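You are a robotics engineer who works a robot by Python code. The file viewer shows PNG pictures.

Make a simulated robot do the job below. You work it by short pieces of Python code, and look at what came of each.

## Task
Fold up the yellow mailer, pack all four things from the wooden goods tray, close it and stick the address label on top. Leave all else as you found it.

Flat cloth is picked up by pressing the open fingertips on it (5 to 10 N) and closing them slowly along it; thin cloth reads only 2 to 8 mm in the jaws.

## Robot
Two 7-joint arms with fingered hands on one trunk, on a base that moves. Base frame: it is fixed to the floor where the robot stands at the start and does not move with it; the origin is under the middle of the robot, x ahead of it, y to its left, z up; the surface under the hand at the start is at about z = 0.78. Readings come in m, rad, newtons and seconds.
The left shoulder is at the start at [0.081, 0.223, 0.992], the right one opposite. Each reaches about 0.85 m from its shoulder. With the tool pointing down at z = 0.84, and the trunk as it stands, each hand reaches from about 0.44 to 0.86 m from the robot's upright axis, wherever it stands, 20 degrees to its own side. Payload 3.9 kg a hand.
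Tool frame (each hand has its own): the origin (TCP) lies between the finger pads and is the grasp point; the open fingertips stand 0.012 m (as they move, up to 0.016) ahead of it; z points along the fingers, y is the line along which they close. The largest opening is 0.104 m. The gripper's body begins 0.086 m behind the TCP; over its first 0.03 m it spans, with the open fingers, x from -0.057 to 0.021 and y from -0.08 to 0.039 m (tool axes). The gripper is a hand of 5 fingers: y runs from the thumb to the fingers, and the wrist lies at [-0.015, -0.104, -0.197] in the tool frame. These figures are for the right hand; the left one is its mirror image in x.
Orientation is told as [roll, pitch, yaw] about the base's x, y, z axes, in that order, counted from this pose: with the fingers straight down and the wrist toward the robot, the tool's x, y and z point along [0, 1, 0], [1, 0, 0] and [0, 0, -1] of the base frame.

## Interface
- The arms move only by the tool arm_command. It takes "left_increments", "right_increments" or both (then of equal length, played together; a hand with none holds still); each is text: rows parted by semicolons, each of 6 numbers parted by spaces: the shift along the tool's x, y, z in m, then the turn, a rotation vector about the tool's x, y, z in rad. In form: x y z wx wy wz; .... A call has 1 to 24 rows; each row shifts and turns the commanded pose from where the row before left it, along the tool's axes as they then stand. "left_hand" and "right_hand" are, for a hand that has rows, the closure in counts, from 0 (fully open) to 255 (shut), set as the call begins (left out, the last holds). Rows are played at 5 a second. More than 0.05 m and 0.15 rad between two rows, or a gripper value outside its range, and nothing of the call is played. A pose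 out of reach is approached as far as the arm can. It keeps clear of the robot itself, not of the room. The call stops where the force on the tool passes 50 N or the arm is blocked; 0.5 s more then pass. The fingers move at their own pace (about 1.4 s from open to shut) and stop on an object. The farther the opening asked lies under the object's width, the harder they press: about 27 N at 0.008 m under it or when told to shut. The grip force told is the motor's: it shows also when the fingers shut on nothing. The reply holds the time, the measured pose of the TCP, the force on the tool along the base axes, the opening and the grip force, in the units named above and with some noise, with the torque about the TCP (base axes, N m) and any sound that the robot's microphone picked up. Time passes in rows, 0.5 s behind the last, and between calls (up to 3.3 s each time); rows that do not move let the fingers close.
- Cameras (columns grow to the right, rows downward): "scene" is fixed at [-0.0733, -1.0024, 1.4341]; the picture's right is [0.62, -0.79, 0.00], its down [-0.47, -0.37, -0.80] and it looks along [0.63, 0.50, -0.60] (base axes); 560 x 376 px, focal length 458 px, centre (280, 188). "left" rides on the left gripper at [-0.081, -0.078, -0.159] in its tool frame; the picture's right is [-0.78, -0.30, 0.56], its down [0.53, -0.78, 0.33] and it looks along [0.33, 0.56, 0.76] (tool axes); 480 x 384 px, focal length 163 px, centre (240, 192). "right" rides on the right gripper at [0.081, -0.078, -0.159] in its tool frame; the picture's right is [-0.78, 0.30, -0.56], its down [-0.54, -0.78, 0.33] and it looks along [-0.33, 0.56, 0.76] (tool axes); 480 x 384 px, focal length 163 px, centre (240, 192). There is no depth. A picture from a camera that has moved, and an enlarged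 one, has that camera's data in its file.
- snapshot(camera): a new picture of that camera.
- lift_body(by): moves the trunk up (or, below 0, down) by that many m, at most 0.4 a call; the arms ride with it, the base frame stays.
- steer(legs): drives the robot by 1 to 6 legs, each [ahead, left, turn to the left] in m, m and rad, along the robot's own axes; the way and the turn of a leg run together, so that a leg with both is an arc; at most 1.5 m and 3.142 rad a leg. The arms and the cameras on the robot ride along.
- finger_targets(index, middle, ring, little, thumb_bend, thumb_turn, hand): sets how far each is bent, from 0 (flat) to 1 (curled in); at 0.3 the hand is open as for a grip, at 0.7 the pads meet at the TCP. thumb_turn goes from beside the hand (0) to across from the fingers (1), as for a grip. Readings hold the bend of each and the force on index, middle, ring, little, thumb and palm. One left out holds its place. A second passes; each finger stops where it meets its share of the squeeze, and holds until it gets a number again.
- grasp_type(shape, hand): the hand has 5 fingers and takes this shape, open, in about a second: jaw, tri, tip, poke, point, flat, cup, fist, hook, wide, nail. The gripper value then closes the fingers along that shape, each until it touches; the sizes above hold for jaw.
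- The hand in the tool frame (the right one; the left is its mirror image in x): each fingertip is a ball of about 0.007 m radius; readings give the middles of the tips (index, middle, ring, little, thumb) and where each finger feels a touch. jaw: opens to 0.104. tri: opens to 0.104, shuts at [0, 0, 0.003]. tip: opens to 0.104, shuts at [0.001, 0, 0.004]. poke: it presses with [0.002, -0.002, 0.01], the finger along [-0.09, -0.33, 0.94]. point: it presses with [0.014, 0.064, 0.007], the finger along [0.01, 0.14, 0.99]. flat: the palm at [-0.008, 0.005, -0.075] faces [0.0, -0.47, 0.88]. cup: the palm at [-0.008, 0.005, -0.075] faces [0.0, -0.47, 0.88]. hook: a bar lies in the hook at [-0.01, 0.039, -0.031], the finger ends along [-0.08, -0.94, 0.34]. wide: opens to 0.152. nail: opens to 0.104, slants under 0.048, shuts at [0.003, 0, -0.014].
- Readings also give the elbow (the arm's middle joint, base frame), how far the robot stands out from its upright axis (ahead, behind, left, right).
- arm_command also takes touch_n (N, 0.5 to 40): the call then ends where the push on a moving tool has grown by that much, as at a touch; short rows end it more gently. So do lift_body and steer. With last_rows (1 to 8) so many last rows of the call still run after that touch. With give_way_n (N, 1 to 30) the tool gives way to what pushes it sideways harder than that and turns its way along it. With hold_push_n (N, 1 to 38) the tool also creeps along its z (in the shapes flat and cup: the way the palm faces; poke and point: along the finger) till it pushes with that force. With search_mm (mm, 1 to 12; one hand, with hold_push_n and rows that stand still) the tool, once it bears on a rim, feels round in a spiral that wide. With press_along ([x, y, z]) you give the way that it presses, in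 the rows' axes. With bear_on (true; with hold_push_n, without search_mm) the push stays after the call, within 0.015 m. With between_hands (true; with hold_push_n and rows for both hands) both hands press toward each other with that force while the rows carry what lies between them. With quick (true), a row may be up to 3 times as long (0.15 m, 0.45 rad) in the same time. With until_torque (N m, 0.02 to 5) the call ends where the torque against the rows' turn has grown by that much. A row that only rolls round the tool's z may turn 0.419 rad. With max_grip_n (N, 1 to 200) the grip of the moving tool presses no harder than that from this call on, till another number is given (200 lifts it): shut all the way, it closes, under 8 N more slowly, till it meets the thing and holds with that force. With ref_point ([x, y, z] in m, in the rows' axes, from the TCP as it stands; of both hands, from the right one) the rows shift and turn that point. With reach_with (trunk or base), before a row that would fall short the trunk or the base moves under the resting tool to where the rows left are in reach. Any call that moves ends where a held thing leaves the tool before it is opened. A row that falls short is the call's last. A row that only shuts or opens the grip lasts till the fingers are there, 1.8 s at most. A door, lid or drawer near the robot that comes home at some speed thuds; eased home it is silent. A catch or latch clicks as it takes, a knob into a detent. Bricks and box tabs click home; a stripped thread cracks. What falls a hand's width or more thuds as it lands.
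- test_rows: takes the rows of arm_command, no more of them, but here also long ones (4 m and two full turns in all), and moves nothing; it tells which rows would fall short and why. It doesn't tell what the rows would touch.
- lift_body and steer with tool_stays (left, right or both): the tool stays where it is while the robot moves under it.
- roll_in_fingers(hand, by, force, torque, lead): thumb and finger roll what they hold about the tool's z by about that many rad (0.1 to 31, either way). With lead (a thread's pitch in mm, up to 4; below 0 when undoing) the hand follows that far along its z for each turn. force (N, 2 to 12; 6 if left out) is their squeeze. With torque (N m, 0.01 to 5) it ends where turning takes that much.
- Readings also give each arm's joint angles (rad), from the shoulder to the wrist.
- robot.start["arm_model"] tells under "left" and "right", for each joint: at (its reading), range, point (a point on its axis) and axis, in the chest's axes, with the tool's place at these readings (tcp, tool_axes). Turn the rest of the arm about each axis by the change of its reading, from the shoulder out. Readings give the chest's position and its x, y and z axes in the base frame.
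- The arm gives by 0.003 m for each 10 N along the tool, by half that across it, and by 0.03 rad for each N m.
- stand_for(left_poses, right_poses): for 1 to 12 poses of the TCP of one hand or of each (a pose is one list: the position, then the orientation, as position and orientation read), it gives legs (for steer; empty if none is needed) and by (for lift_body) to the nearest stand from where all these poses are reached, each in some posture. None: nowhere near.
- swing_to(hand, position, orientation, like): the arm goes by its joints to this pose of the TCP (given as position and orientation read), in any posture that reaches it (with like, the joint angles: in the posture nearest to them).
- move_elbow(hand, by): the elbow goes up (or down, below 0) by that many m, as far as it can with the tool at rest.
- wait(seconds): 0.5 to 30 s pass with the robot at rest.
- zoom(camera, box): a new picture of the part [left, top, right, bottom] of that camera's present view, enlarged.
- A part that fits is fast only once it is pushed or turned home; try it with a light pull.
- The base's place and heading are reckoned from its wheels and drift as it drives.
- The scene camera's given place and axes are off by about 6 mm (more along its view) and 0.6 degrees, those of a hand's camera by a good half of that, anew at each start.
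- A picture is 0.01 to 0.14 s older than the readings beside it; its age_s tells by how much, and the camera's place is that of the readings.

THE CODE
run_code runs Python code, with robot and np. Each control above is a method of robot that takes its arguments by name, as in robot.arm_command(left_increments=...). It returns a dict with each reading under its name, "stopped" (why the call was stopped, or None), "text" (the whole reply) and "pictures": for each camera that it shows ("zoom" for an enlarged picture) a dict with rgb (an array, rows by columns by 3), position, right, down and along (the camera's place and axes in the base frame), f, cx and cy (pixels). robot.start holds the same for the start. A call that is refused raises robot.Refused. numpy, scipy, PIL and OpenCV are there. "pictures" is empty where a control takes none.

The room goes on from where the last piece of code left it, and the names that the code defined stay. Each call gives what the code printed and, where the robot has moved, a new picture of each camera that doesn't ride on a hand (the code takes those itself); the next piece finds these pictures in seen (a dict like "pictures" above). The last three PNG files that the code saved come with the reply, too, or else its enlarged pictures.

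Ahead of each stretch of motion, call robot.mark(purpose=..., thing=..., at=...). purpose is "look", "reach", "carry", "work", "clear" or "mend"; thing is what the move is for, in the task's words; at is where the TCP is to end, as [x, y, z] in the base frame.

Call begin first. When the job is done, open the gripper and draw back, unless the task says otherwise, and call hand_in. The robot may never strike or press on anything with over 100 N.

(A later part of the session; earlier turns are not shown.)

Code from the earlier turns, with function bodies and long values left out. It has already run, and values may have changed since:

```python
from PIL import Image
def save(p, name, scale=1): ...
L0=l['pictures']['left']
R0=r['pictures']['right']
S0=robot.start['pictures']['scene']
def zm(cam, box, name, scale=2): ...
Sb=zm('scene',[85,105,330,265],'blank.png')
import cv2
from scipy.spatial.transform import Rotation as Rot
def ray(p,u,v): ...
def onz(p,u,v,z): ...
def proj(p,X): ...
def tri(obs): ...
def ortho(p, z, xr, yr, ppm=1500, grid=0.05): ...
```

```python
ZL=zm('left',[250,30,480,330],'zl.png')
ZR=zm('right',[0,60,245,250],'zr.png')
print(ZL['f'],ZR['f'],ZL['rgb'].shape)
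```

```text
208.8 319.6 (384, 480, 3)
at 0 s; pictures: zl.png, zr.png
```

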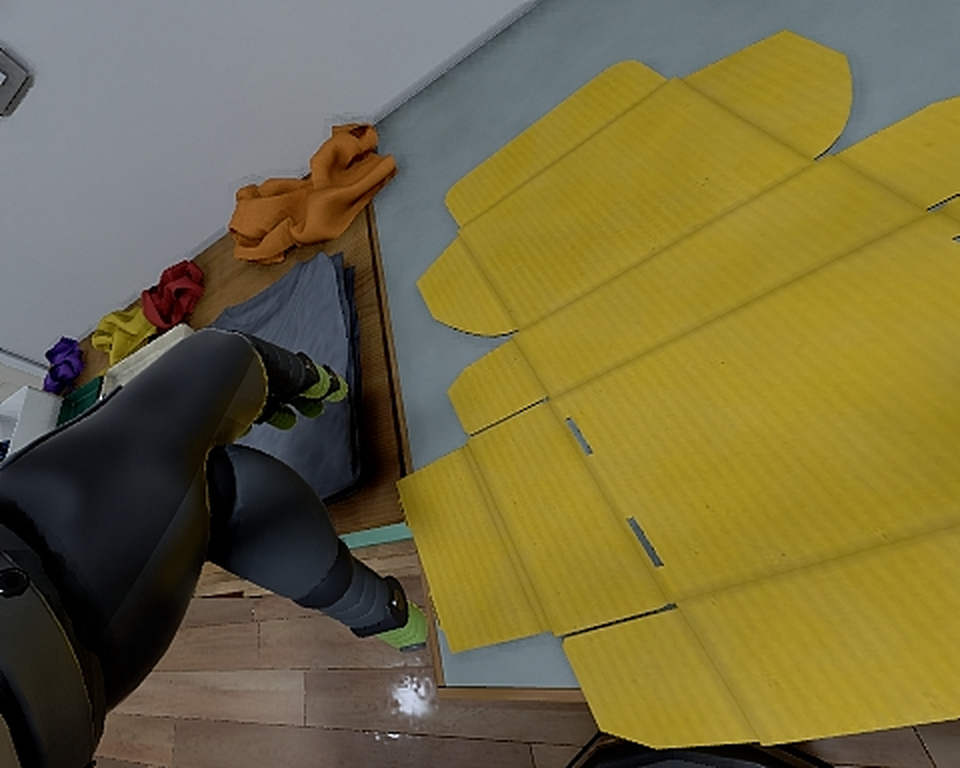

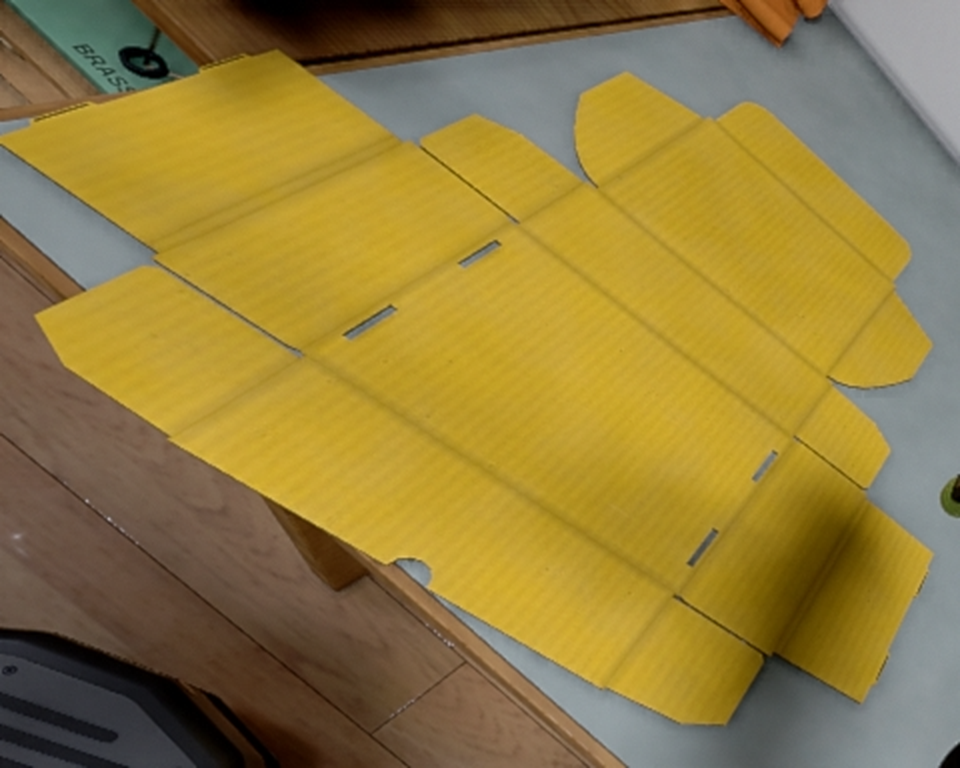

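```python
from scipy.optimize import least_squares
obs={
'RIf':{'S':(721,700),'R':(861,703)},
'RIb':{'S':(946,540),'R':(934,553)},
'RD1':{'S':(1060,285),'R':(932,345),'L':(786,30)},
'RD2':{'S':(994,328),'R':(909,380),'L':(848,55)},
'LD1':{'S':(646,75),'R':(627,71),'L':(417,283)},
'LIb':{'S':(291,138),'R':(277,49),'L':(398,481)},
'LIf':{'S':(73,232),'L':(451,653)},
'LE1':{'S':(47,329),'R':(35,316),'L':(603,735)},
'LE2':{'S':(47,360),'R':(63,364),'L':(657,749)},
'RE1':{'S':(495,684),'R':(726,724)},
'RE2':{'S':(438,671),'R':(682,722)},
'sLB':{'S':(402,255),'R':(480,254),'L':(580,436)},
'sLF':{'S':(275,317),'R':(371,322),'L':(645,542)},
'sRB':{'S':(674,428),'R':(765,466)},
'sRF':{'S':(545,505),'R':(703,548)},
}
cams={'S':Sb,'R':ZR,'L':ZL}
def adj(p,e):
    # e: shift(3) and rotvec(3) in the camera's own axes
    A=np.stack([p['right'],p['down'],p['along']],1).astype(float)
    q=dict(p); q['position']=np.array(p['position'])+A@e[:3]
    B=A@Rot.from_rotvec(e[3:]).as_matrix()
    q['right'],q['down'],q['along']=B[:,0],B[:,1],B[:,2]; return q
names=list(obs)
def unpack(x):
    E={c:x[6*i:6*i+6] for i,c in enumerate('SRL')}; return E,x[18],x[19:].reshape(-1,3)
def res(x):
    E,z,P=unpack(x); r=[]
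    C={c:adj(cams[c],E[c]) for c in E}
    for n,X in zip(names,P):
        for c,uv in obs[n].items(): r+=list((proj(C[c],X)-np.array(uv)/2)/0.5)
        r.append((X[2]-z)/0.002)
    r+=list(E['S']/np.array([.004,.004,.008,.007,.007,.007]))
    for c in 'RL': r+=list(E[c]/np.array([.0025,.0025,.004,.004,.004,.004]))
    return np.array(r)
x0=np.r_[np.zeros(18),0.78,np.concatenate([onz(Sb,*(np.array(obs[n]['S'])/2),0.78) for n in names])]
s=least_squares(res,x0); E,z,P=unpack(s.x)
np.set_printoptions(precision=4,suppress=True,linewidth=150)
print(z,s.cost); print(E)
for n,X in zip(names,P): print(n,X)
cov=np.linalg.inv(s.jac.T@s.jac); print(np.sqrt(np.diag(cov))[18:25])
```

```text
0.7827429059924519 16.841357590578003
{'S': array([ 0.0013, -0.0025, -0.0011, -0.0051, -0.002 , -0.0077]), 'R': array([ 0.0014, -0.0003,  0.0044, -0.0016,  0.0039,  0.0044]), 'L': array([-0.0003,  0.0028, -0.001 , -0.0003, -0.0018,  0.0005])}
RIf [ 0.3862 -0.5475  0.7826]
RIb [ 0.5312 -0.5598  0.7829]
RD1 [ 0.7425 -0.478   0.7818]
RD2 [ 0.6856 -0.4739  0.7818]
LD1 [ 0.7698 -0.134   0.7834]
LIb [ 0.5751 -0.02    0.7834]
LIf [ 0.4305 -0.0057  0.7816]
LE1 [ 0.3623 -0.0821  0.7845]
LE2 [ 0.3485 -0.1039  0.7827]
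RE1 [ 0.3319 -0.4641  0.7825]
RE2 [ 0.3218 -0.4386  0.7824]
sLB [ 0.5313 -0.173   0.7832]
sLF [ 0.4484 -0.1658  0.7826]
sRB [ 0.5129 -0.4006  0.7828]
sRF [ 0.4295 -0.3939  0.783 ]
[0.0038 0.0024 0.0025 0.0038 0.003  0.0027 0.0039]
at 0 s; pictures: none, as the robot has not moved
```

```python
CE={'scene':E['S'].copy(),'right':E['R'].copy(),'left':E['L'].copy()}
def fix(p,cam): return adj(p,CE[cam])
BOX=dict(c=np.array([0.4805,-0.2833,0.7805]),yaw=np.radians(-4.75))
def Rz(a): return Rot.from_euler('z',a).as_matrix()
def B(u,v=None,w=None):
    p=np.array([u,v,w],float) if v is not None else np.asarray(u,float)
    return BOX['c']+p@Rz(BOX['yaw']).T
def toB(X): return (np.asarray(X,float)-BOX['c'])@Rz(BOX['yaw'])
def orthoB(p,w,ur,vr,ppm=1800,grid=0.02):
    us=np.arange(ur[1],ur[0],-1/ppm); vs=np.arange(vr[1],vr[0],-1/ppm)
    U,V=np.meshgrid(us,vs,indexing='ij')
    P=B(np.stack([U,V,np.full_like(U,w)],-1))
    uv=proj(p,P).astype(np.float32)
    im=np.ascontiguousarray(cv2.remap(np.asarray(p['rgb']).astype(np.uint8),uv[...,0]-0.5,uv[...,1]-0.5,cv2.INTER_CUBIC))
    if grid:
        for x in np.arange(np.ceil(ur[0]/grid)*grid,ur[1],grid):
            r_=int(round((ur[1]-x)*ppm)); cv2.putText(im,'%d'%round(x*1000),(2,r_+4),0,0.35,(255,0,0),1)
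            for y in np.arange(np.ceil(vr[0]/grid)*grid,vr[1],grid):
                c_=int(round((vr[1]-y)*ppm)); cv2.drawMarker(im,(c_,r_),(255,0,0),cv2.MARKER_CROSS,3,1)
        for y in np.arange(np.ceil(vr[0]/grid)*grid,vr[1],grid):
            c_=int(round((vr[1]-y)*ppm)); cv2.putText(im,'%d'%round(y*1000),(c_-13,12),0,0.35,(255,0,0),1)
    return im
Image.fromarray(orthoB(fix(Sb,'scene'),0.0022,(-0.2,0.41),(-0.32,0.32),ppm=2000)).save('oS.png')
Image.fromarray(orthoB(fix(ZR,'right'),0.0022,(-0.2,0.41),(-0.32,0.32),ppm=2000)).save('oR.png')
for n,X in zip(names,P): print(n,toB(X))
```

```text
RIf [-0.0721 -0.2711  0.0021]
RIb [ 0.0734 -0.2713  0.0024]
RD1 [ 0.2773 -0.1723  0.0013]
RD2 [ 0.2202 -0.173   0.0013]
LD1 [0.2759 0.1728 0.0029]
LIb [0.0724 0.2702 0.0029]
LIf [-0.0728  0.2725  0.0011]
LE1 [-0.1345  0.1907  0.004 ]
LE2 [-0.1464  0.1678  0.0022]
RE1 [-0.1331 -0.1924  0.002 ]
RE2 [-0.1453 -0.1679  0.0019]
sLB [0.0415 0.1141 0.0027]
sLF [-0.0417  0.1145  0.0021]
sRB [ 0.042  -0.1142  0.0023]
sRF [-0.0417 -0.1144  0.0025]
at 0 s; pictures: oS.png, oR.png
```

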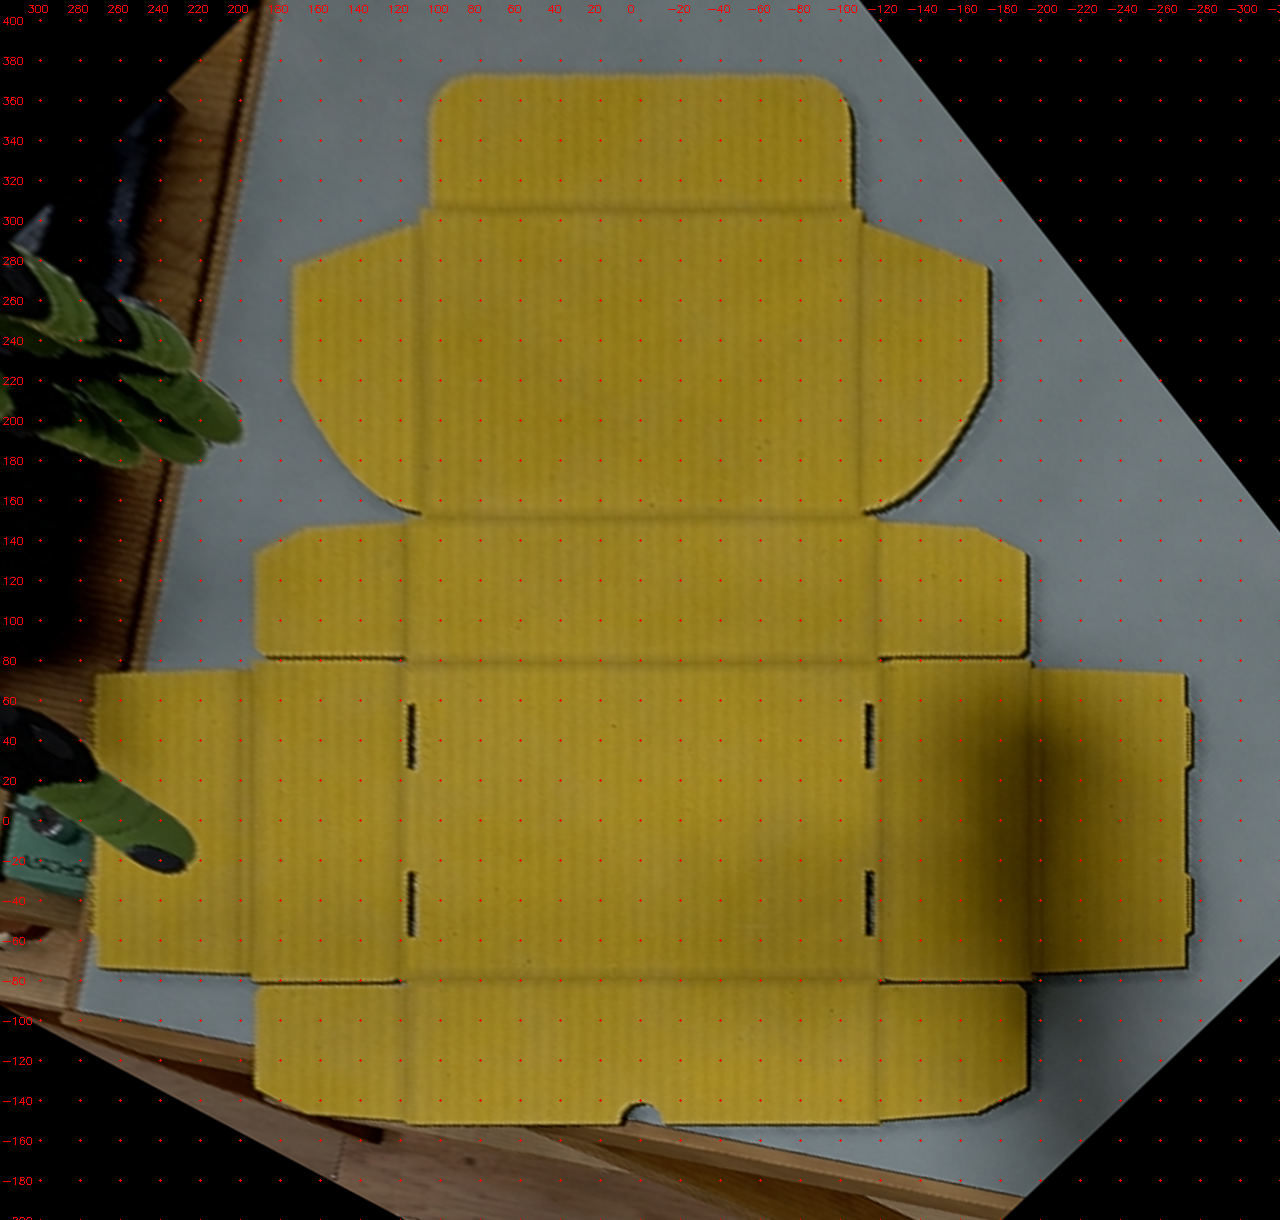

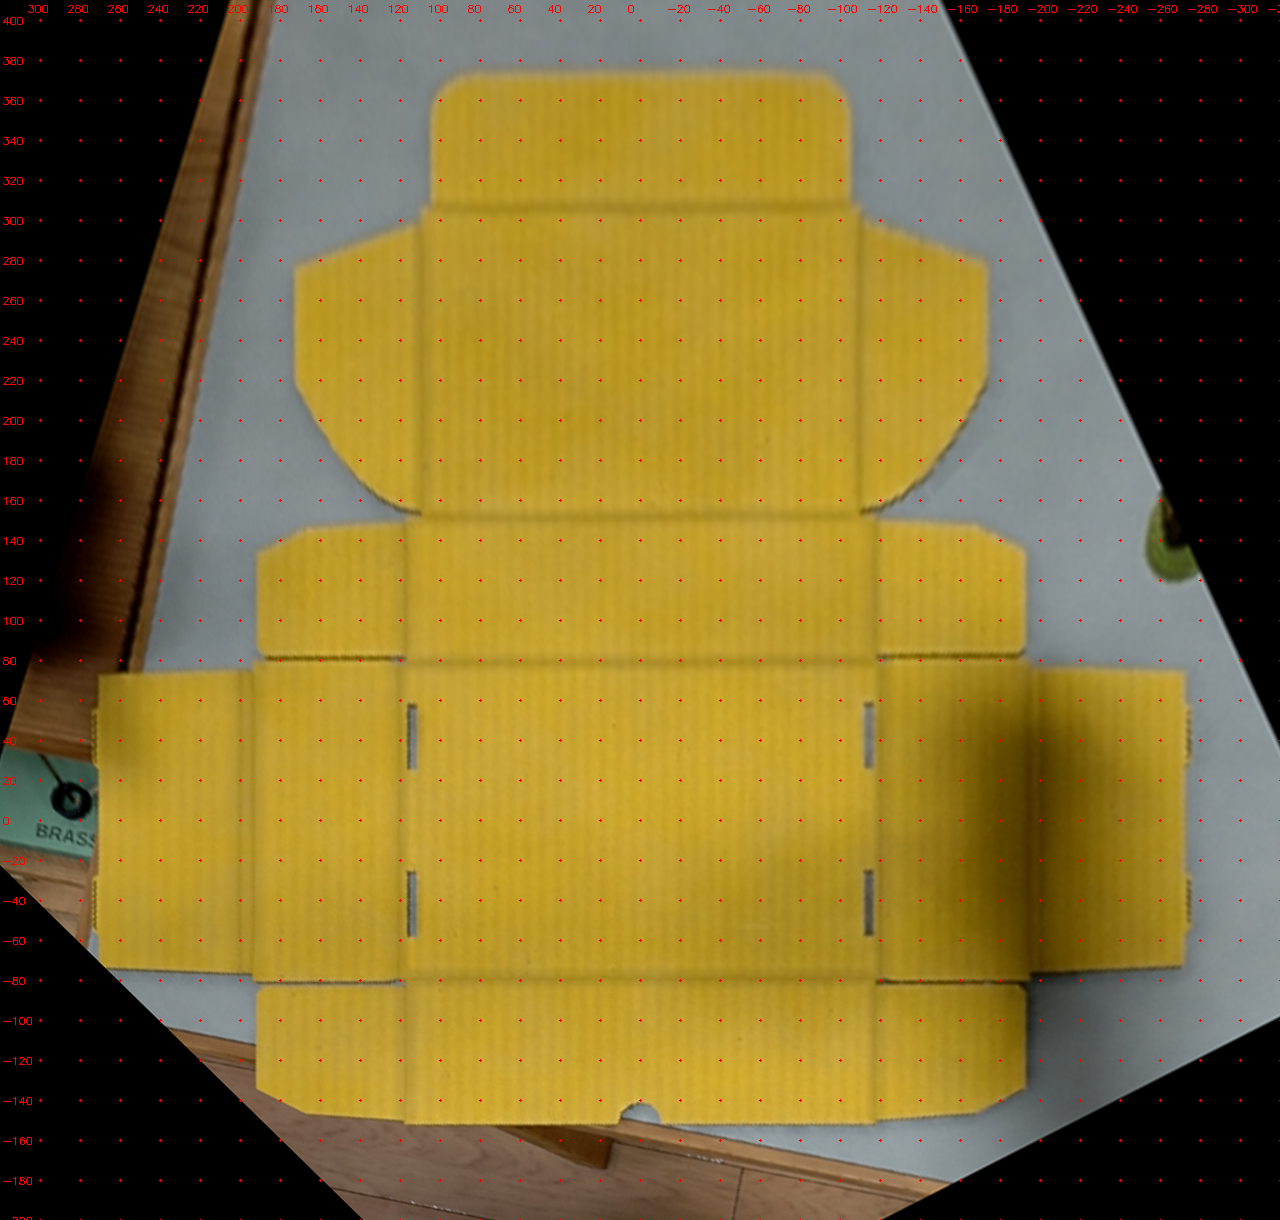

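```python
Zh=zm('scene',[40,0,240,165],'h1.png')
Zt=zm('scene',[60,110,160,200],'h2.png')
Zu=zm('scene',[0,180,290,376],'h3.png')
print(robot.start['text'][:300])
print([m for m in dir(robot) if not m.startswith('_')])
```

```text
clock: 0.0
left_position: [0.4989, -0.0702, 0.976]
left_orientation: [0.001, 0.003, 0.0]
left_contact_force: [-0.3, -1.1, -0.3]
left_wrist_torque: [0.01, 0.02, -0.04]
left_gripper_width: 0.1037
left_gripper_force: 0.0
left_shape: jaw
left_bend: [0.3, 0.3, 0.3, 0.3, 0.3, 0.97]
left_finger forces: [0.
['Refused', 'start']
at 0 s; pictures: h1.png, h2.png, h3.png
```

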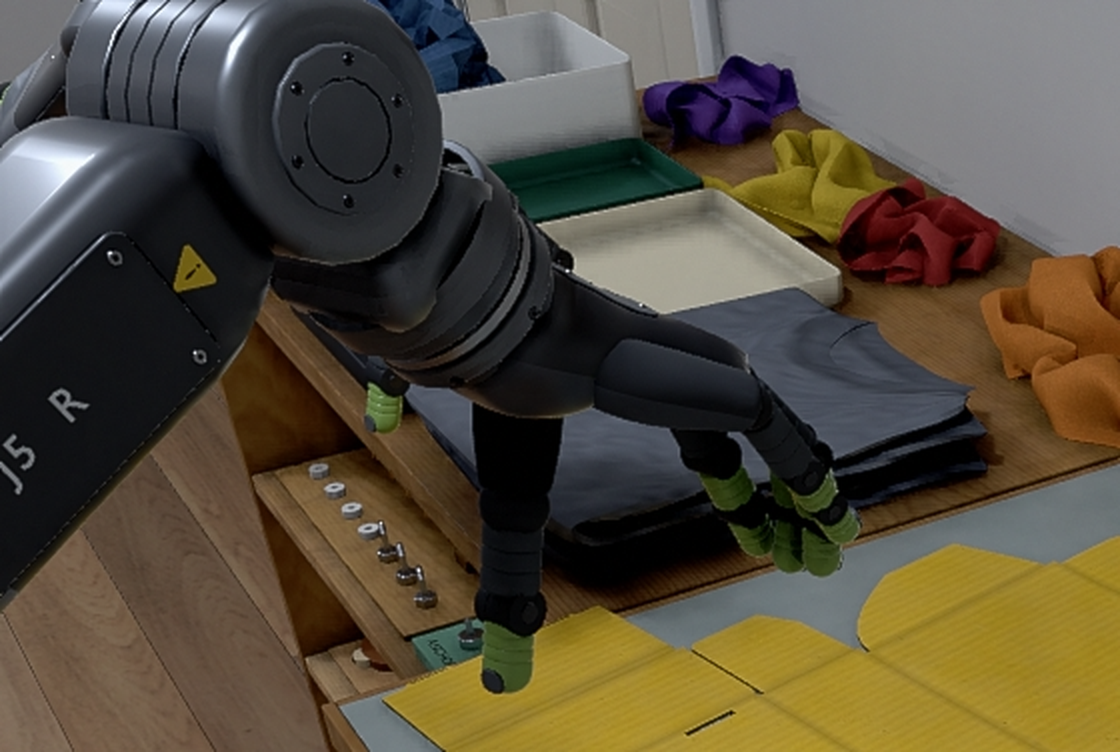

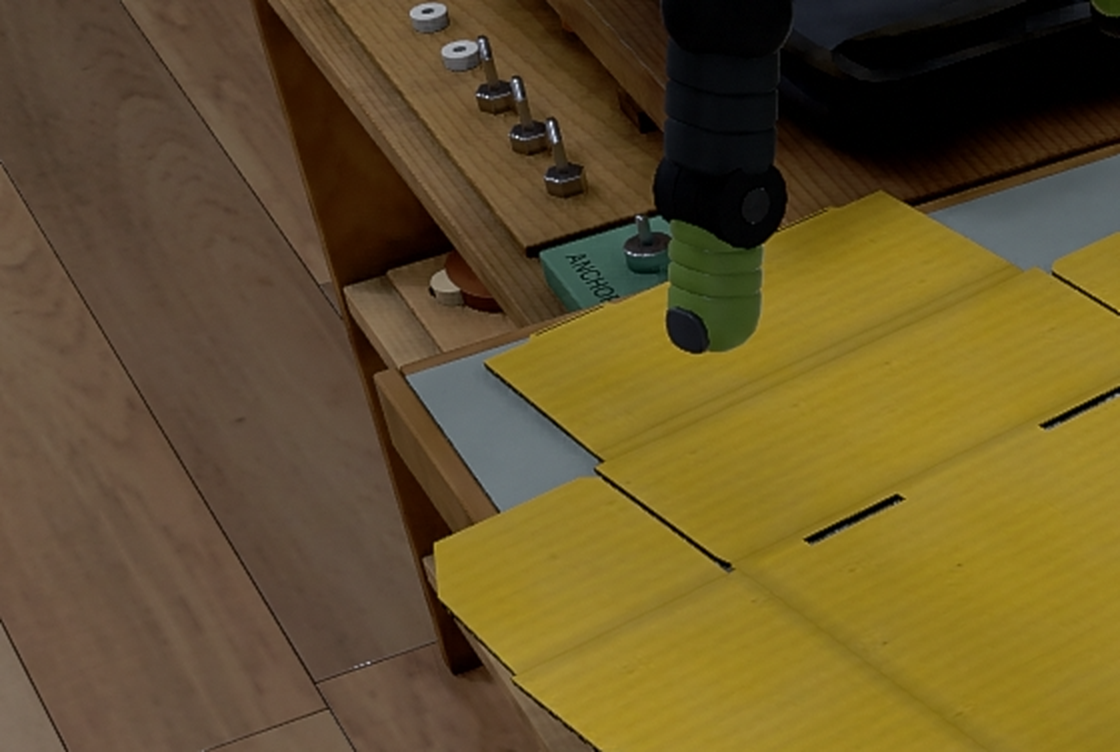

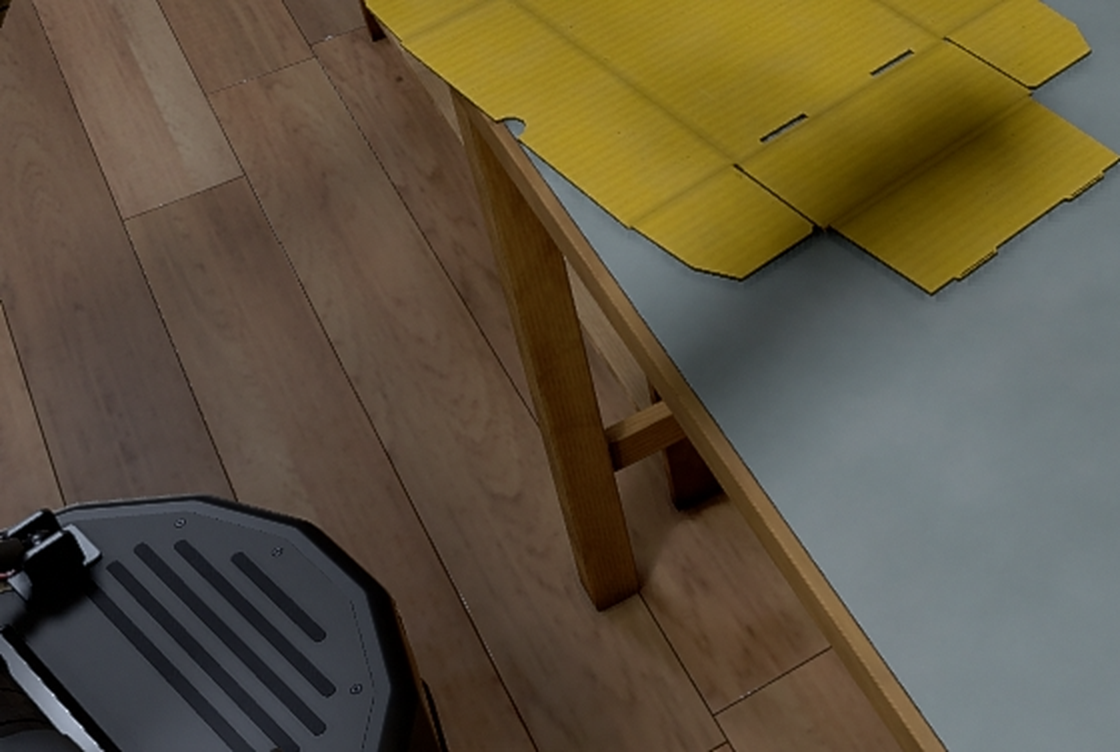

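```python
AM=robot.start['arm_model']
R0t=np.array([[0,1,0],[1,0,0],[0,0,-1]],float).T   # columns: tool x,y,z in base at rpy 0
def R_from_rpy(o): return Rot.from_euler('xyz',o).as_matrix()@R0t
def rpy_from_R(R): return Rot.from_matrix(R@R0t.T).as_euler('xyz')
def rod(a,t):
    K=np.array([[0,-a[2],a[1]],[a[2],0,-a[0]],[-a[1],a[0],0]]); return np.eye(3)+np.sin(t)*K+(1-np.cos(t))*K@K
AMn={h:dict(at=np.array(AM[h]['at']),rng=np.array(AM[h]['range']),pt=np.array(AM[h]['point']),ax=np.array(AM[h]['axis'])/np.linalg.norm(AM[h]['axis'],axis=1)[:,None],tcp=np.array(AM[h]['tcp']),R=Rot.from_matrix(np.array(AM[h]['tool_axes']).T).as_matrix()) for h in AM}
def fk(h,q,chest):
    m=AMn[h]; R=chest[1].copy(); t=chest[0].copy(); pts=[];axs=[]
    for i in range(7):
        pts.append(R@m['pt'][i]+t); axs.append(R@m['ax'][i])
        Ri=rod(m['ax'][i],q[i]-m['at'][i]); t=t+R@(m['pt'][i]-Ri@m['pt'][i]); R=R@Ri
    return R@m['tcp']+t, R@m['R'], np.array(pts), np.array(axs)
def chest_of(s): return (np.array(s['chest position']), Rot.from_matrix(np.array(s['chest axes']).T).as_matrix())
st=robot.start
for h in ('left','right'):
    p,R,pts,axs=fk(h,st[h+'_joint angles'],chest_of(st)); print(h,p,rpy_from_R(R),st[h+'_position']); print(pts)
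    print('in tool frame',(pts[4:]-p)@R, axs[6]@R)
def ik(h,p,R,chest,q0,it=60,margin=0.03):
    m=AMn[h]; q=np.array(q0,float); lo=m['rng'][:,0]+margin; hi=m['rng'][:,1]-margin
    for k in range(it):
        p1,R1,pts,axs=fk(h,q,chest)
        e=np.r_[p-p1,0.3*Rot.from_matrix(R@R1.T).as_rotvec()]
        if np.linalg.norm(e)<2e-4: break
        J=np.vstack([np.cross(axs,p1-pts).T,0.3*axs.T])
        for _ in range(3):
            dq=J.T@np.linalg.solve(J@J.T+4e-4*np.eye(6),e)
            bad=((q+dq>hi)&(dq>0)&(q>hi-1e-6))|((q+dq<lo)&(dq<0)&(q<lo+1e-6))
            if not bad.any(): break
            J=J.copy(); J[:,bad]=0
        n=np.abs(dq).max()
        if n>0.3: dq*=0.3/n
        q=np.clip(q+dq,lo,hi)
    return q,np.linalg.norm(e)
def ori(yaw=0,pitch=0,roll=0):
    # degrees, in the box frame; pitch>0 swings the tool's z forward (toward its y); roll about the level y direction
    return Rz(BOX['yaw']+np.radians(yaw))@Rot.from_euler('x',np.radians(roll)).as_matrix()@Rot.from_euler('y',-np.radians(pitch)).as_matrix()@R0t
def pose6(p,R): return [float(x) for x in np.r_[p,rpy_from_R(R)]]
r_=robot.stand_for(left_poses=[pose6(B(-0.26,0.09,0),ori(0)),pose6(B(0.28,0.14,0),ori(0)),pose6(B(0,0.3,0),ori(-90))],right_poses=[pose6(B(0,-0.1,0),ori(90)),pose6(B(0,-0.3,0),ori(90))])
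print(r_)
```

```text
left [ 0.4978 -0.0691  0.9774] [-0.0014  0.0002  0.    ] [0.4989, -0.0702, 0.976]
[[ 0.0812  0.1531  0.9927]
 [ 0.0811  0.2226  0.9927]
 [ 0.1788  0.2255  1.0026]
 [ 0.4065  0.2148  1.0349]
 [ 0.4158  0.1282  1.0816]
 [ 0.3934 -0.0539  1.1747]
 [ 0.4265 -0.0539  1.1308]]
in tool frame [[ 0.1972 -0.0821 -0.1044]
 [ 0.015  -0.1044 -0.1973]
 [ 0.015  -0.0714 -0.1533]] [-0.0001 -0.6019 -0.7986]
right [ 0.315  -0.4424  1.0641] [-0.001   0.0005  0.0002] [0.316, -0.4449, 1.0623]
[[ 0.0812 -0.154   0.9927]
 [ 0.0812 -0.2235  0.9927]
 [ 0.0335 -0.3004  1.0309]
 [-0.062  -0.4839  1.1318]
 [ 0.0234 -0.4862  1.1814]
 [ 0.2106 -0.4572  1.2614]
 [ 0.2437 -0.4572  1.2174]]
in tool frame [[-0.0439 -0.2917 -0.1171]
 [-0.015  -0.1045 -0.1972]
 [-0.015  -0.0714 -0.1532]] [0.     0.6019 0.7986]
{'stopped': None, 'text': 'legs: [[0.225, -0.375, 0.0]]\nby: 0.2', 'legs': [[0.225, -0.375, 0.0]], 'by': 0.2, 'pictures': {}}
at 0 s; pictures: scene
```

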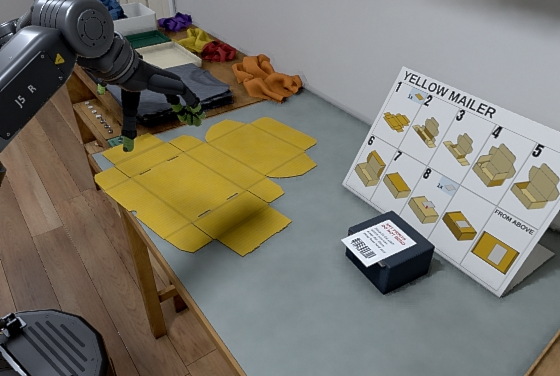

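```python
rng=np.random.default_rng(0)
def sols(h,p,R,chest,n=30):
    m=AMn[h]; out=[]
    for k in range(n):
        q0=rng.uniform(m['rng'][:,0],m['rng'][:,1]); q,e=ik(h,p,R,chest,q0,it=40)
        if e<1e-3: out.append(q)
    return out
def marg(h,q):
    m=AMn[h]; return np.minimum(q-m['rng'][:,0],m['rng'][:,1]-q).min()
def mkchest(S,z,pitch,dv=0):
    R=Rz(BOX['yaw'])@Rot.from_euler('y',np.radians(pitch)).as_matrix()
    p=B(-S,dv,0); p[2]=z; return (p-R@np.array([0.0389,0,0]),R)
def tcp_for(tip,R,off): return np.asarray(tip)-R@np.asarray(off)
flatT=np.array([0,0.106,-0.02])
tests={
'Lfront':('left',tcp_for(B(-0.145,0.09,-0.01),ori(-20),flatT),ori(-20)),
'Lfront2':('left',tcp_for(B(-0.04,0.09,0.05),ori(-20),flatT),ori(-20)),
'Llid':('left',B(0.27,0.15,0),ori(0)),
'Llid2':('left',B(0.0,0.15,0.2),ori(0)),
'Lside':('left',tcp_for(B(0,0.27,0),ori(-90),flatT),ori(-90)),
'Lside2':('left',B(0,0.08,0.03),ori(-90)),
'Lin':('left',B(0,0.0,0.0),ori(0)),
'Rhold':('right',B(0,-0.1,0),ori(90)),
'Rhold2':('right',B(0,-0.1,0),ori(45)),
'Rout':('right',B(0,-0.2,0),ori(-70)),
}
for S,z,pt in ((0.40,1.0,14),(0.40,1.12,8),(0.40,1.2,5),(0.46,1.12,8),(0.34,1.2,5)):
    ch=mkchest(S,z,pt); print('S',S,'z',z)
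    for k,(h,p,R) in tests.items():
        ss=sols(h,p,R,ch,14)
        if not ss: print('  ',k,'none'); continue
        q=max(ss,key=lambda q:marg(h,q)); print('  ',k,len(ss),round(marg(h,q),2),np.round(q,2),np.round(toB(fk(h,q,ch)[2][3]),2))
```

```text
S 0.4 z 1.0
   Lfront none
   Lfront2 none
   Llid 4 0.26 [ 1.28 -0.14  0.04  1.02 -0.15 -1.42  0.04] [-0.11  0.18  0.07]
   Llid2 6 0.37 [ 2.6   0.79 -1.86  2.1   1.56 -1.36  1.29] [-0.22  0.44  0.39]
   Lside 11 0.43 [-0.72  2.03  0.57  1.5  -0.55  1.13  1.46] [-0.26  0.51  0.29]
   Lside2 6 0.46 [ 1.26  0.58 -0.78  1.83  1.54 -1.54 -0.52] [-0.15  0.39  0.08]
   Lin 4 0.26 [ 2.48  0.05 -2.31  2.04  1.2  -0.92  2.11] [-0.13  0.23  0.41]
   Rhold 4 0.68 [ 1.78  0.83 -1.6   1.83  1.93 -0.99 -0.69] [-0.16 -0.45  0.21]
   Rhold2 7 0.38 [ 1.73  0.89 -1.55  2.14  1.18 -0.99  0.55] [-0.18 -0.46  0.2 ]
   Rout 7 0.23 [ 2.13  0.57 -2.02  2.02  1.37 -1.77  2.62] [-0.13 -0.38  0.3 ]
S 0.4 z 1.12
   Lfront none
   Lfront2 none
   Llid 11 0.72 [ 1.4   0.32 -1.41  0.89  0.88 -0.91  0.74] [-0.1   0.31  0.24]
   Llid2 6 0.26 [ 2.06  0.85 -1.75  2.26  1.16 -1.39  1.46] [-0.18  0.46  0.42]
   Lside 7 0.8 [ 1.48  1.17 -1.77  1.37 -0.87  1.11  1.47] [-0.26  0.52  0.3 ]
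   Lside2 5 0.62 [ 0.91  0.57 -0.82  1.76  1.37 -1.39 -0.71] [-0.19  0.39  0.15]
   Lin 4 0.29 [ 0.4  -0.11 -0.64  1.94 -0.31 -1.68  0.54] [-0.3   0.18  0.03]
   Rhold 4 0.69 [ 1.49  0.78 -1.73  1.73 -1.3   0.79  2.31] [-0.16 -0.44  0.28]
   Rhold2 5 0.49 [ 1.24  0.85 -1.49  2.03  0.87 -0.88  0.52] [-0.19 -0.45  0.24]
   Rout 6 0.39 [ 1.81  0.48 -2.17  1.92 -1.97  1.6  -0.4 ] [-0.1  -0.36  0.36]
S 0.4 z 1.2
   Lfront 7 0.11 [ 0.55  0.91 -1.81  2.41 -0.38 -1.33  1.46] [-0.31  0.47  0.22]
   Lfront2 2 0.09 [ 1.4   0.79 -2.23  2.42  0.09 -1.25  1.74] [-0.17  0.45  0.35]
   Llid 10 0.52 [ 1.06  0.12 -0.78  0.64  0.42 -0.85  0.44] [-0.12  0.25  0.25]
   Llid2 7 0.24 [ 1.85  0.83 -1.87  2.27 -2.24  1.32 -1.57] [-0.17  0.45  0.46]
   Lside 7 0.77 [ 0.79  1.01 -1.    1.19 -1.22  1.24  1.45] [-0.27  0.49  0.28]
   Lside2 3 0.71 [ 0.75  0.55 -0.87  1.64 -1.84  1.26  2.29] [-0.21  0.38  0.2 ]
   Lin 8 0.47 [ 1.46  0.22 -2.1   1.79  0.55 -1.27  1.99] [-0.08  0.28  0.35]
   Rhold 6 0.8 [ 1.17  0.72 -1.58  1.58 -1.42  0.78  2.21] [-0.17 -0.42  0.3 ]
   Rhold2 6 0.64 [ 0.74  0.74 -1.14  1.87  0.73 -0.89  0.28] [-0.24 -0.43  0.23]
   Rout 8 0.26 [ 1.52  0.46 -2.14  1.77  1.   -1.58  2.74] [-0.1  -0.35  0.37]
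S 0.46 z 1.12
   Lfront none
   Lfront2 7 0.08 [ 2.    0.69 -2.4   2.43  0.43 -1.02  1.83] [-0.21  0.42  0.4 ]
   Llid none
   Llid2 7 0.44 [ 1.66  0.77 -1.31  2.04 -2.12  1.57 -1.94] [-0.21  0.44  0.33]
   Lside 6 0.4 [ 0.9   0.81 -0.57  1.07 -1.55  1.61  1.56] [-0.29  0.46  0.18]
   Lside2 6 1.02 [ 1.44  0.63 -1.51  1.49  1.84 -0.99 -0.87] [-0.19  0.4   0.27]
   Lin 7 0.48 [ 1.67  0.26 -1.98  1.74 -2.38  1.22 -1.36] [-0.14  0.29  0.32]
   Rhold 3 0.4 [ 1.78  0.57 -2.16  1.46 -0.7   0.66  1.9 ] [-0.18 -0.38  0.35]
   Rhold2 8 0.71 [ 1.    0.7  -1.08  1.8   0.95 -1.03  0.18] [-0.25 -0.42  0.18]
   Rout 5 0.3 [ 1.87  0.38 -2.26  1.69 -1.87  1.46 -0.54] [-0.15 -0.33  0.38]
S 0.34 z 1.2
   Lfront 5 0.08 [-0.55  0.77 -0.85  2.43 -0.57 -1.03  0.9 ] [-0.48  0.44  0.21]
   Lfront2 none
   Llid 9 0.83 [ 1.21  0.43 -1.51  1.12  0.69 -0.86  1.01] [-0.06  0.34  0.29]
   Llid2 5 0.04 [ 2.04  0.81 -2.08  2.48  0.89 -1.32  1.81] [-0.11  0.45  0.5 ]
   Lside 6 0.88 [ 0.61  1.17 -0.95  1.44 -1.18  1.12  1.48] [-0.26  0.52  0.3 ]
   Lside2 none
   Lin 8 0.52 [ 1.35  0.25 -2.04  1.95  0.44 -1.46  2.03] [-0.04  0.29  0.31]
   Rhold 6 0.7 [ 1.15  0.82 -1.65  1.82  1.56 -0.7  -0.75] [-0.13 -0.45  0.3 ]
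   Rhold2 2 0.26 [ 0.89  0.87 -1.47  2.07 -2.6   0.82 -2.52] [-0.17 -0.46  0.27]
   Rout 4 0.29 [ 1.42  0.53 -2.08  1.97 -2.24  1.72 -0.29] [-0.06 -0.37  0.34]
at 0 s; pictures: none, as the robot has not moved
```

```python
print('leg foot',onz(fix(Zu,'scene'),600/2,610/2,0),onz(fix(Zu,'scene'),640/2,592/2,0),'base rim',[onz(fix(Zu,'scene'),u/2,v/2,0.25) for u,v in ((200,497),(310,522),(385,590))])
ST={}
def upd(r):
    for k,v in r.items():
        if k not in ('pictures','text'): ST[k]=v
    return r
upd(robot.start)
robot.mark(purpose='reach',thing='yellow mailer',at=[0.499,-0.07,1.176])
r=upd(robot.lift_body(by=0.2)); print(r['text'])
Rp=robot.snapshot(camera='right')['pictures']['right']; save(Rp,'r.png',2)
Lp=robot.snapshot(camera='left')['pictures']['left']; save(Lp,'l.png',2)
```

```text
leg foot [ 0.4299 -0.0406  0.    ] [ 0.4665 -0.0546  0.    ] base rim [array([0.2058, 0.1347, 0.25  ]), array([0.2485, 0.0417, 0.25  ]), array([ 0.2487, -0.062 ,  0.25  ])]
clock: 3.1
left_position: [0.4999, -0.0709, 1.1749]
left_orientation: [0.0, -0.002, 0.0]
left_contact_force: [-0.3, -0.5, -0.1]
left_wrist_torque: [0.05, 0.03, 0.0]
left_gripper_width: 0.1037
left_gripper_force: 0.1
left_shape: jaw
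left_bend: [0.3, 0.3, 0.3, 0.3, 0.3, 0.97]
left_finger forces: [0.0, 0.0, 0.1, 0.0, 0.0, 0.0]
left_fingertips: [[-0.0055, 0.0579, 0.0025], [0.0109, 0.0592, 0.0034], [0.0278, 0.0597, -0.0001], [0.0429, 0.0573, -0.0197], [0.0, -0.0596, 0.0021]]
left_joint angles: [1.496, -0.063, -0.913, 1.468, 0.661, -1.995, 1.059]
left_elbow: [0.3407, 0.1849, 1.1936]
right_position: [0.3142, -0.4444, 1.2612]
right_orientation: [-0.003, -0.001, 0.003]
right_contact_force: [-0.2, 0.5, -0.3]
right_wrist_torque: [-0.02, 0.02, 0.01]
right_gripper_width: 0.1036
right_gripper_force: 0.1
right_shape: jaw
right_bend: [0.3, 0.3, 0.3, 0.3, 0.3, 0.97]
right_finger forces: [0.1, 0.1, 0.1, 0.1, 0.0, 0.0]
right_fingertips: [[0.0055, 0.0582, 0.0036], [-0.0115, 0.0592, 0.004], [-0.028, 0.0593, -0.0006], [-0.0429, 0.0576, -0.0188], [0.0, -0.0594, 0.0022]]
right_joint angles: [0.73, 1.873, -0.04, 1.932, 1.862, -1.492, 0.33]
right_elbow: [-0.0323, -0.5371, 1.2995]
trunk travel left (down, up): [-0.325, 0.066]
robot x, y, heading: [0.001, -0.0011, -0.001]
stands out: [0.575, 0.351, 0.282, 0.611]
chest position: [-0.0241, -0.0033, 1.2122]
chest axes: [[0.9999, 0.0001, -0.0171], [0.0, 1.0, 0.0027], [0.0171, -0.0027, 0.9999]]
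at 3 s; pictures: scene, r.png, l.png
```

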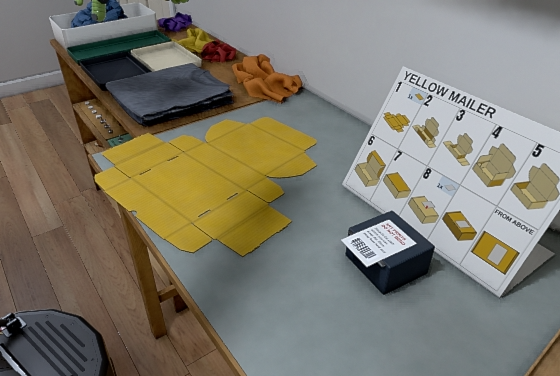

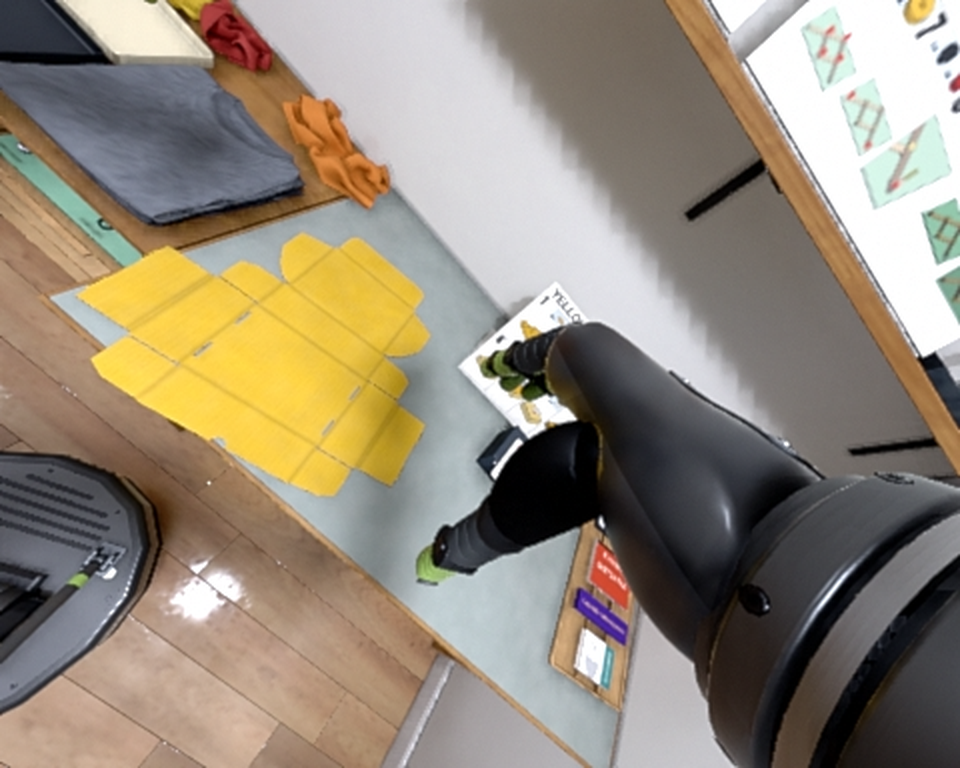

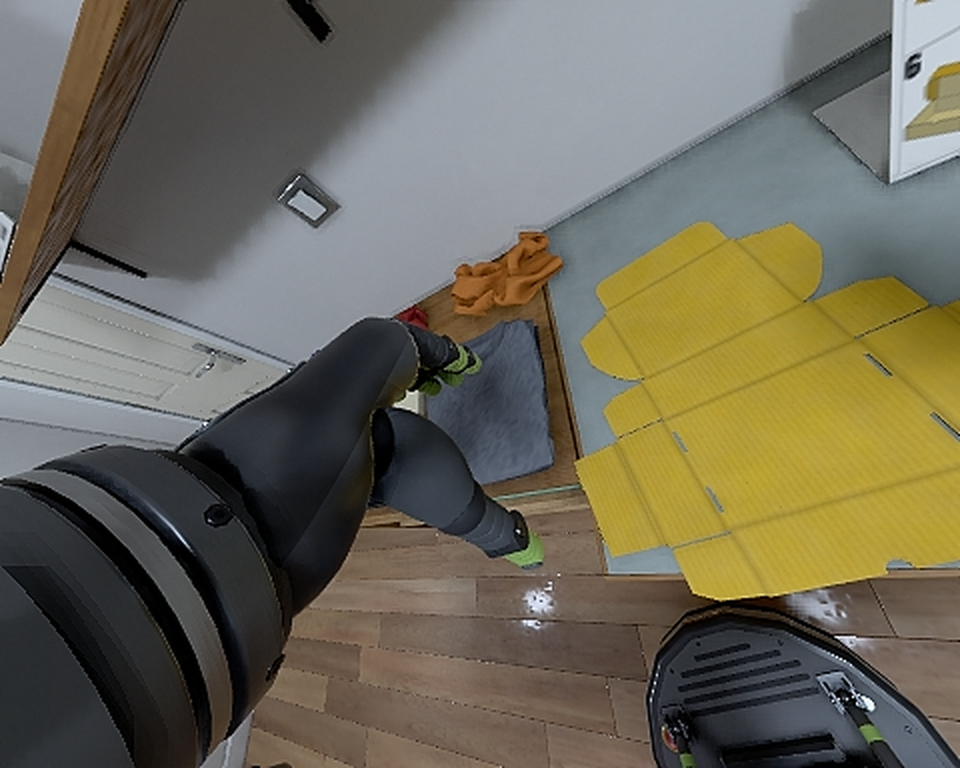

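```python
T1=zm('right',[250,250,350,360],'tray.png')
R1=Rp; L1=Lp
# wall shelf: bracket tips seen in two pictures
print('bracket', tri([(fix(R0,'right'),835/2,115/2),(fix(R1,'right'),688/2,215/2)]))
print('bracket top', onz(fix(R1,'right'),765/2,165/2,1.5),onz(fix(R1,'right'),765/2,165/2,1.6))
for u,v in ((668,0),(800,220),(960,445)):
    print([onz(fix(R1,'right'),u/2,v/2,z) for z in (1.5,1.55,1.6)])
for u,v in ((180,0),(5,340)):
    print('L',[onz(fix(L1,'left'),u/2,v/2,z) for z in (1.5,1.55,1.6)])
print('cabinet', tri([(fix(R0,'right'),470/2,670/2),(fix(R1,'right'),440/2,656/2)]), onz(fix(R1,'right'),385/2,766/2,0.5))
Image.fromarray(ortho(fix(R1,'right'),0.78,(-0.3,1.1),(-1.6,0.3),ppm=600,grid=0.1)).save('oR.png')
```

```text
bracket (array([ 0.9535, -0.7133,  1.274 ]), array([0.0022, 0.0022]))
bracket top [-2.1935  0.8353  1.5   ] [-5.1137  2.2751  1.6   ]
[array([-2.9565, -0.0582,  1.5   ]), array([-4.8743,  0.1257,  1.55  ]), array([-6.792 ,  0.3096,  1.6   ])]
[array([-2.2041,  1.281 ,  1.5   ]), array([-3.6705,  2.2682,  1.55  ]), array([-5.137 ,  3.2555,  1.6   ])]
[array([ 47.6028, -89.3151,   1.5   ]), array([  76.0117, -142.6695,    1.55  ]), array([ 104.4205, -196.024 ,    1.6   ])]
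L [array([2.4054, 0.3316, 1.5   ]), array([3.0053, 0.4769, 1.55  ]), array([3.6052, 0.6221, 1.6   ])]
L [array([2.2974, 2.2569, 1.5   ]), array([2.8647, 2.9833, 1.55  ]), array([3.432 , 3.7097, 1.6   ])]
cabinet (array([ 0.0906, -1.195 ,  0.0794]), array([0.0029, 0.0029])) [-0.0649 -0.878   0.5   ]
at 3 s; pictures: tray.png, oR.png
```

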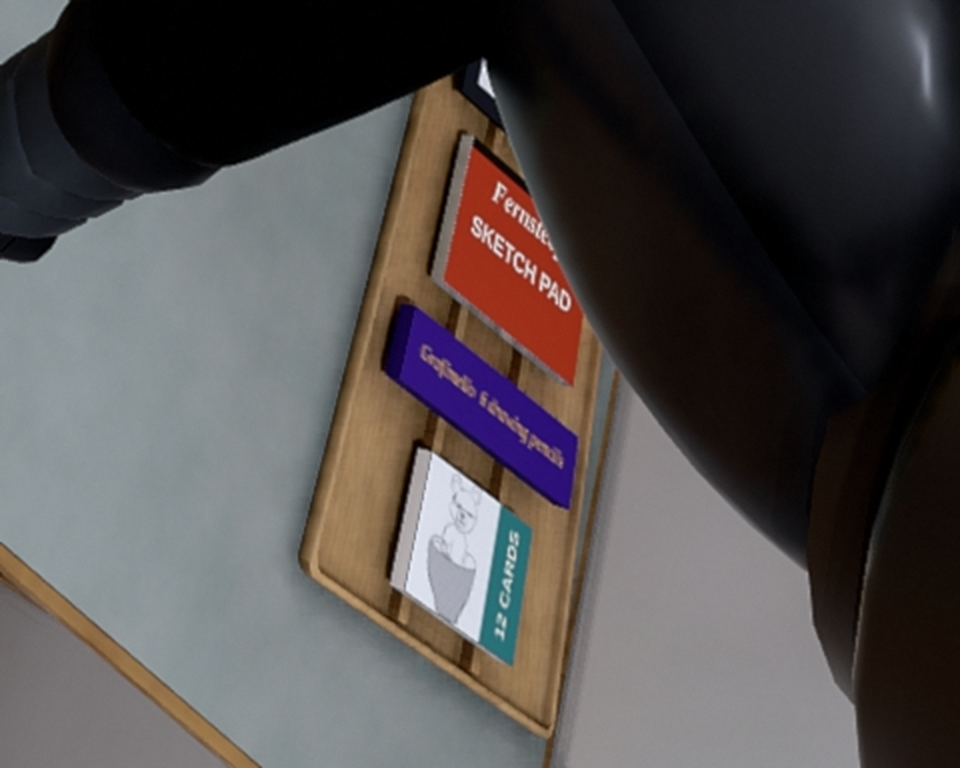

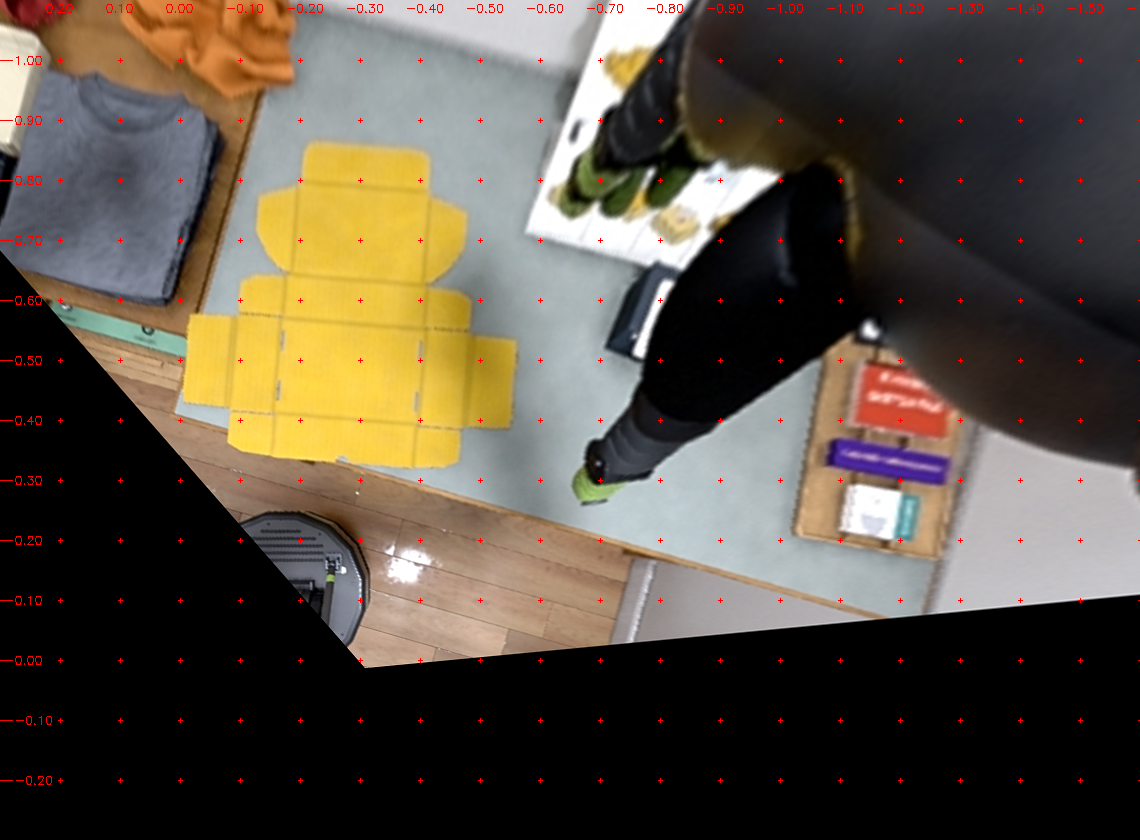

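```python
a=zm('left',[235,250,295,298],'t1.png')
b=zm('left',[195,155,255,203],'t2.png')
def tips_world(h):
    return np.array(ST[h+'_position'])+np.array(ST[h+'_fingertips'])@R_from_rpy(ST[h+'_orientation']).T
print(a['f'],2*proj(fix(a,'left'),tips_world('left')),2*proj(a,tips_world('left')))
print(2*proj(fix(b,'left'),tips_world('left')))
print(np.linalg.norm(tips_world('left')-a['position'],axis=1))
```

```text
1304.8 [[   -9.41   -1109.9116]
 [ -148.5288 -1014.2607]
 [ -313.9717  -930.4217]
 [ -588.6676  -890.9409]
 [  441.6053   338.3871]] [[  -18.1545 -1078.0897]
 [ -157.8467  -983.0117]
 [ -324.0674  -899.297 ]
 [ -600.5281  -858.2096]
 [  433.3357   391.9604]]
[[ 630.59    410.0884]
 [ 491.4712  505.7393]
 [ 326.0283  589.5783]
 [  51.3324  629.0591]
 [1081.6053 1858.3871]]
[0.2249 0.2322 0.2373 0.2308 0.1814]
at 3 s; pictures: t1.png, t2.png
```

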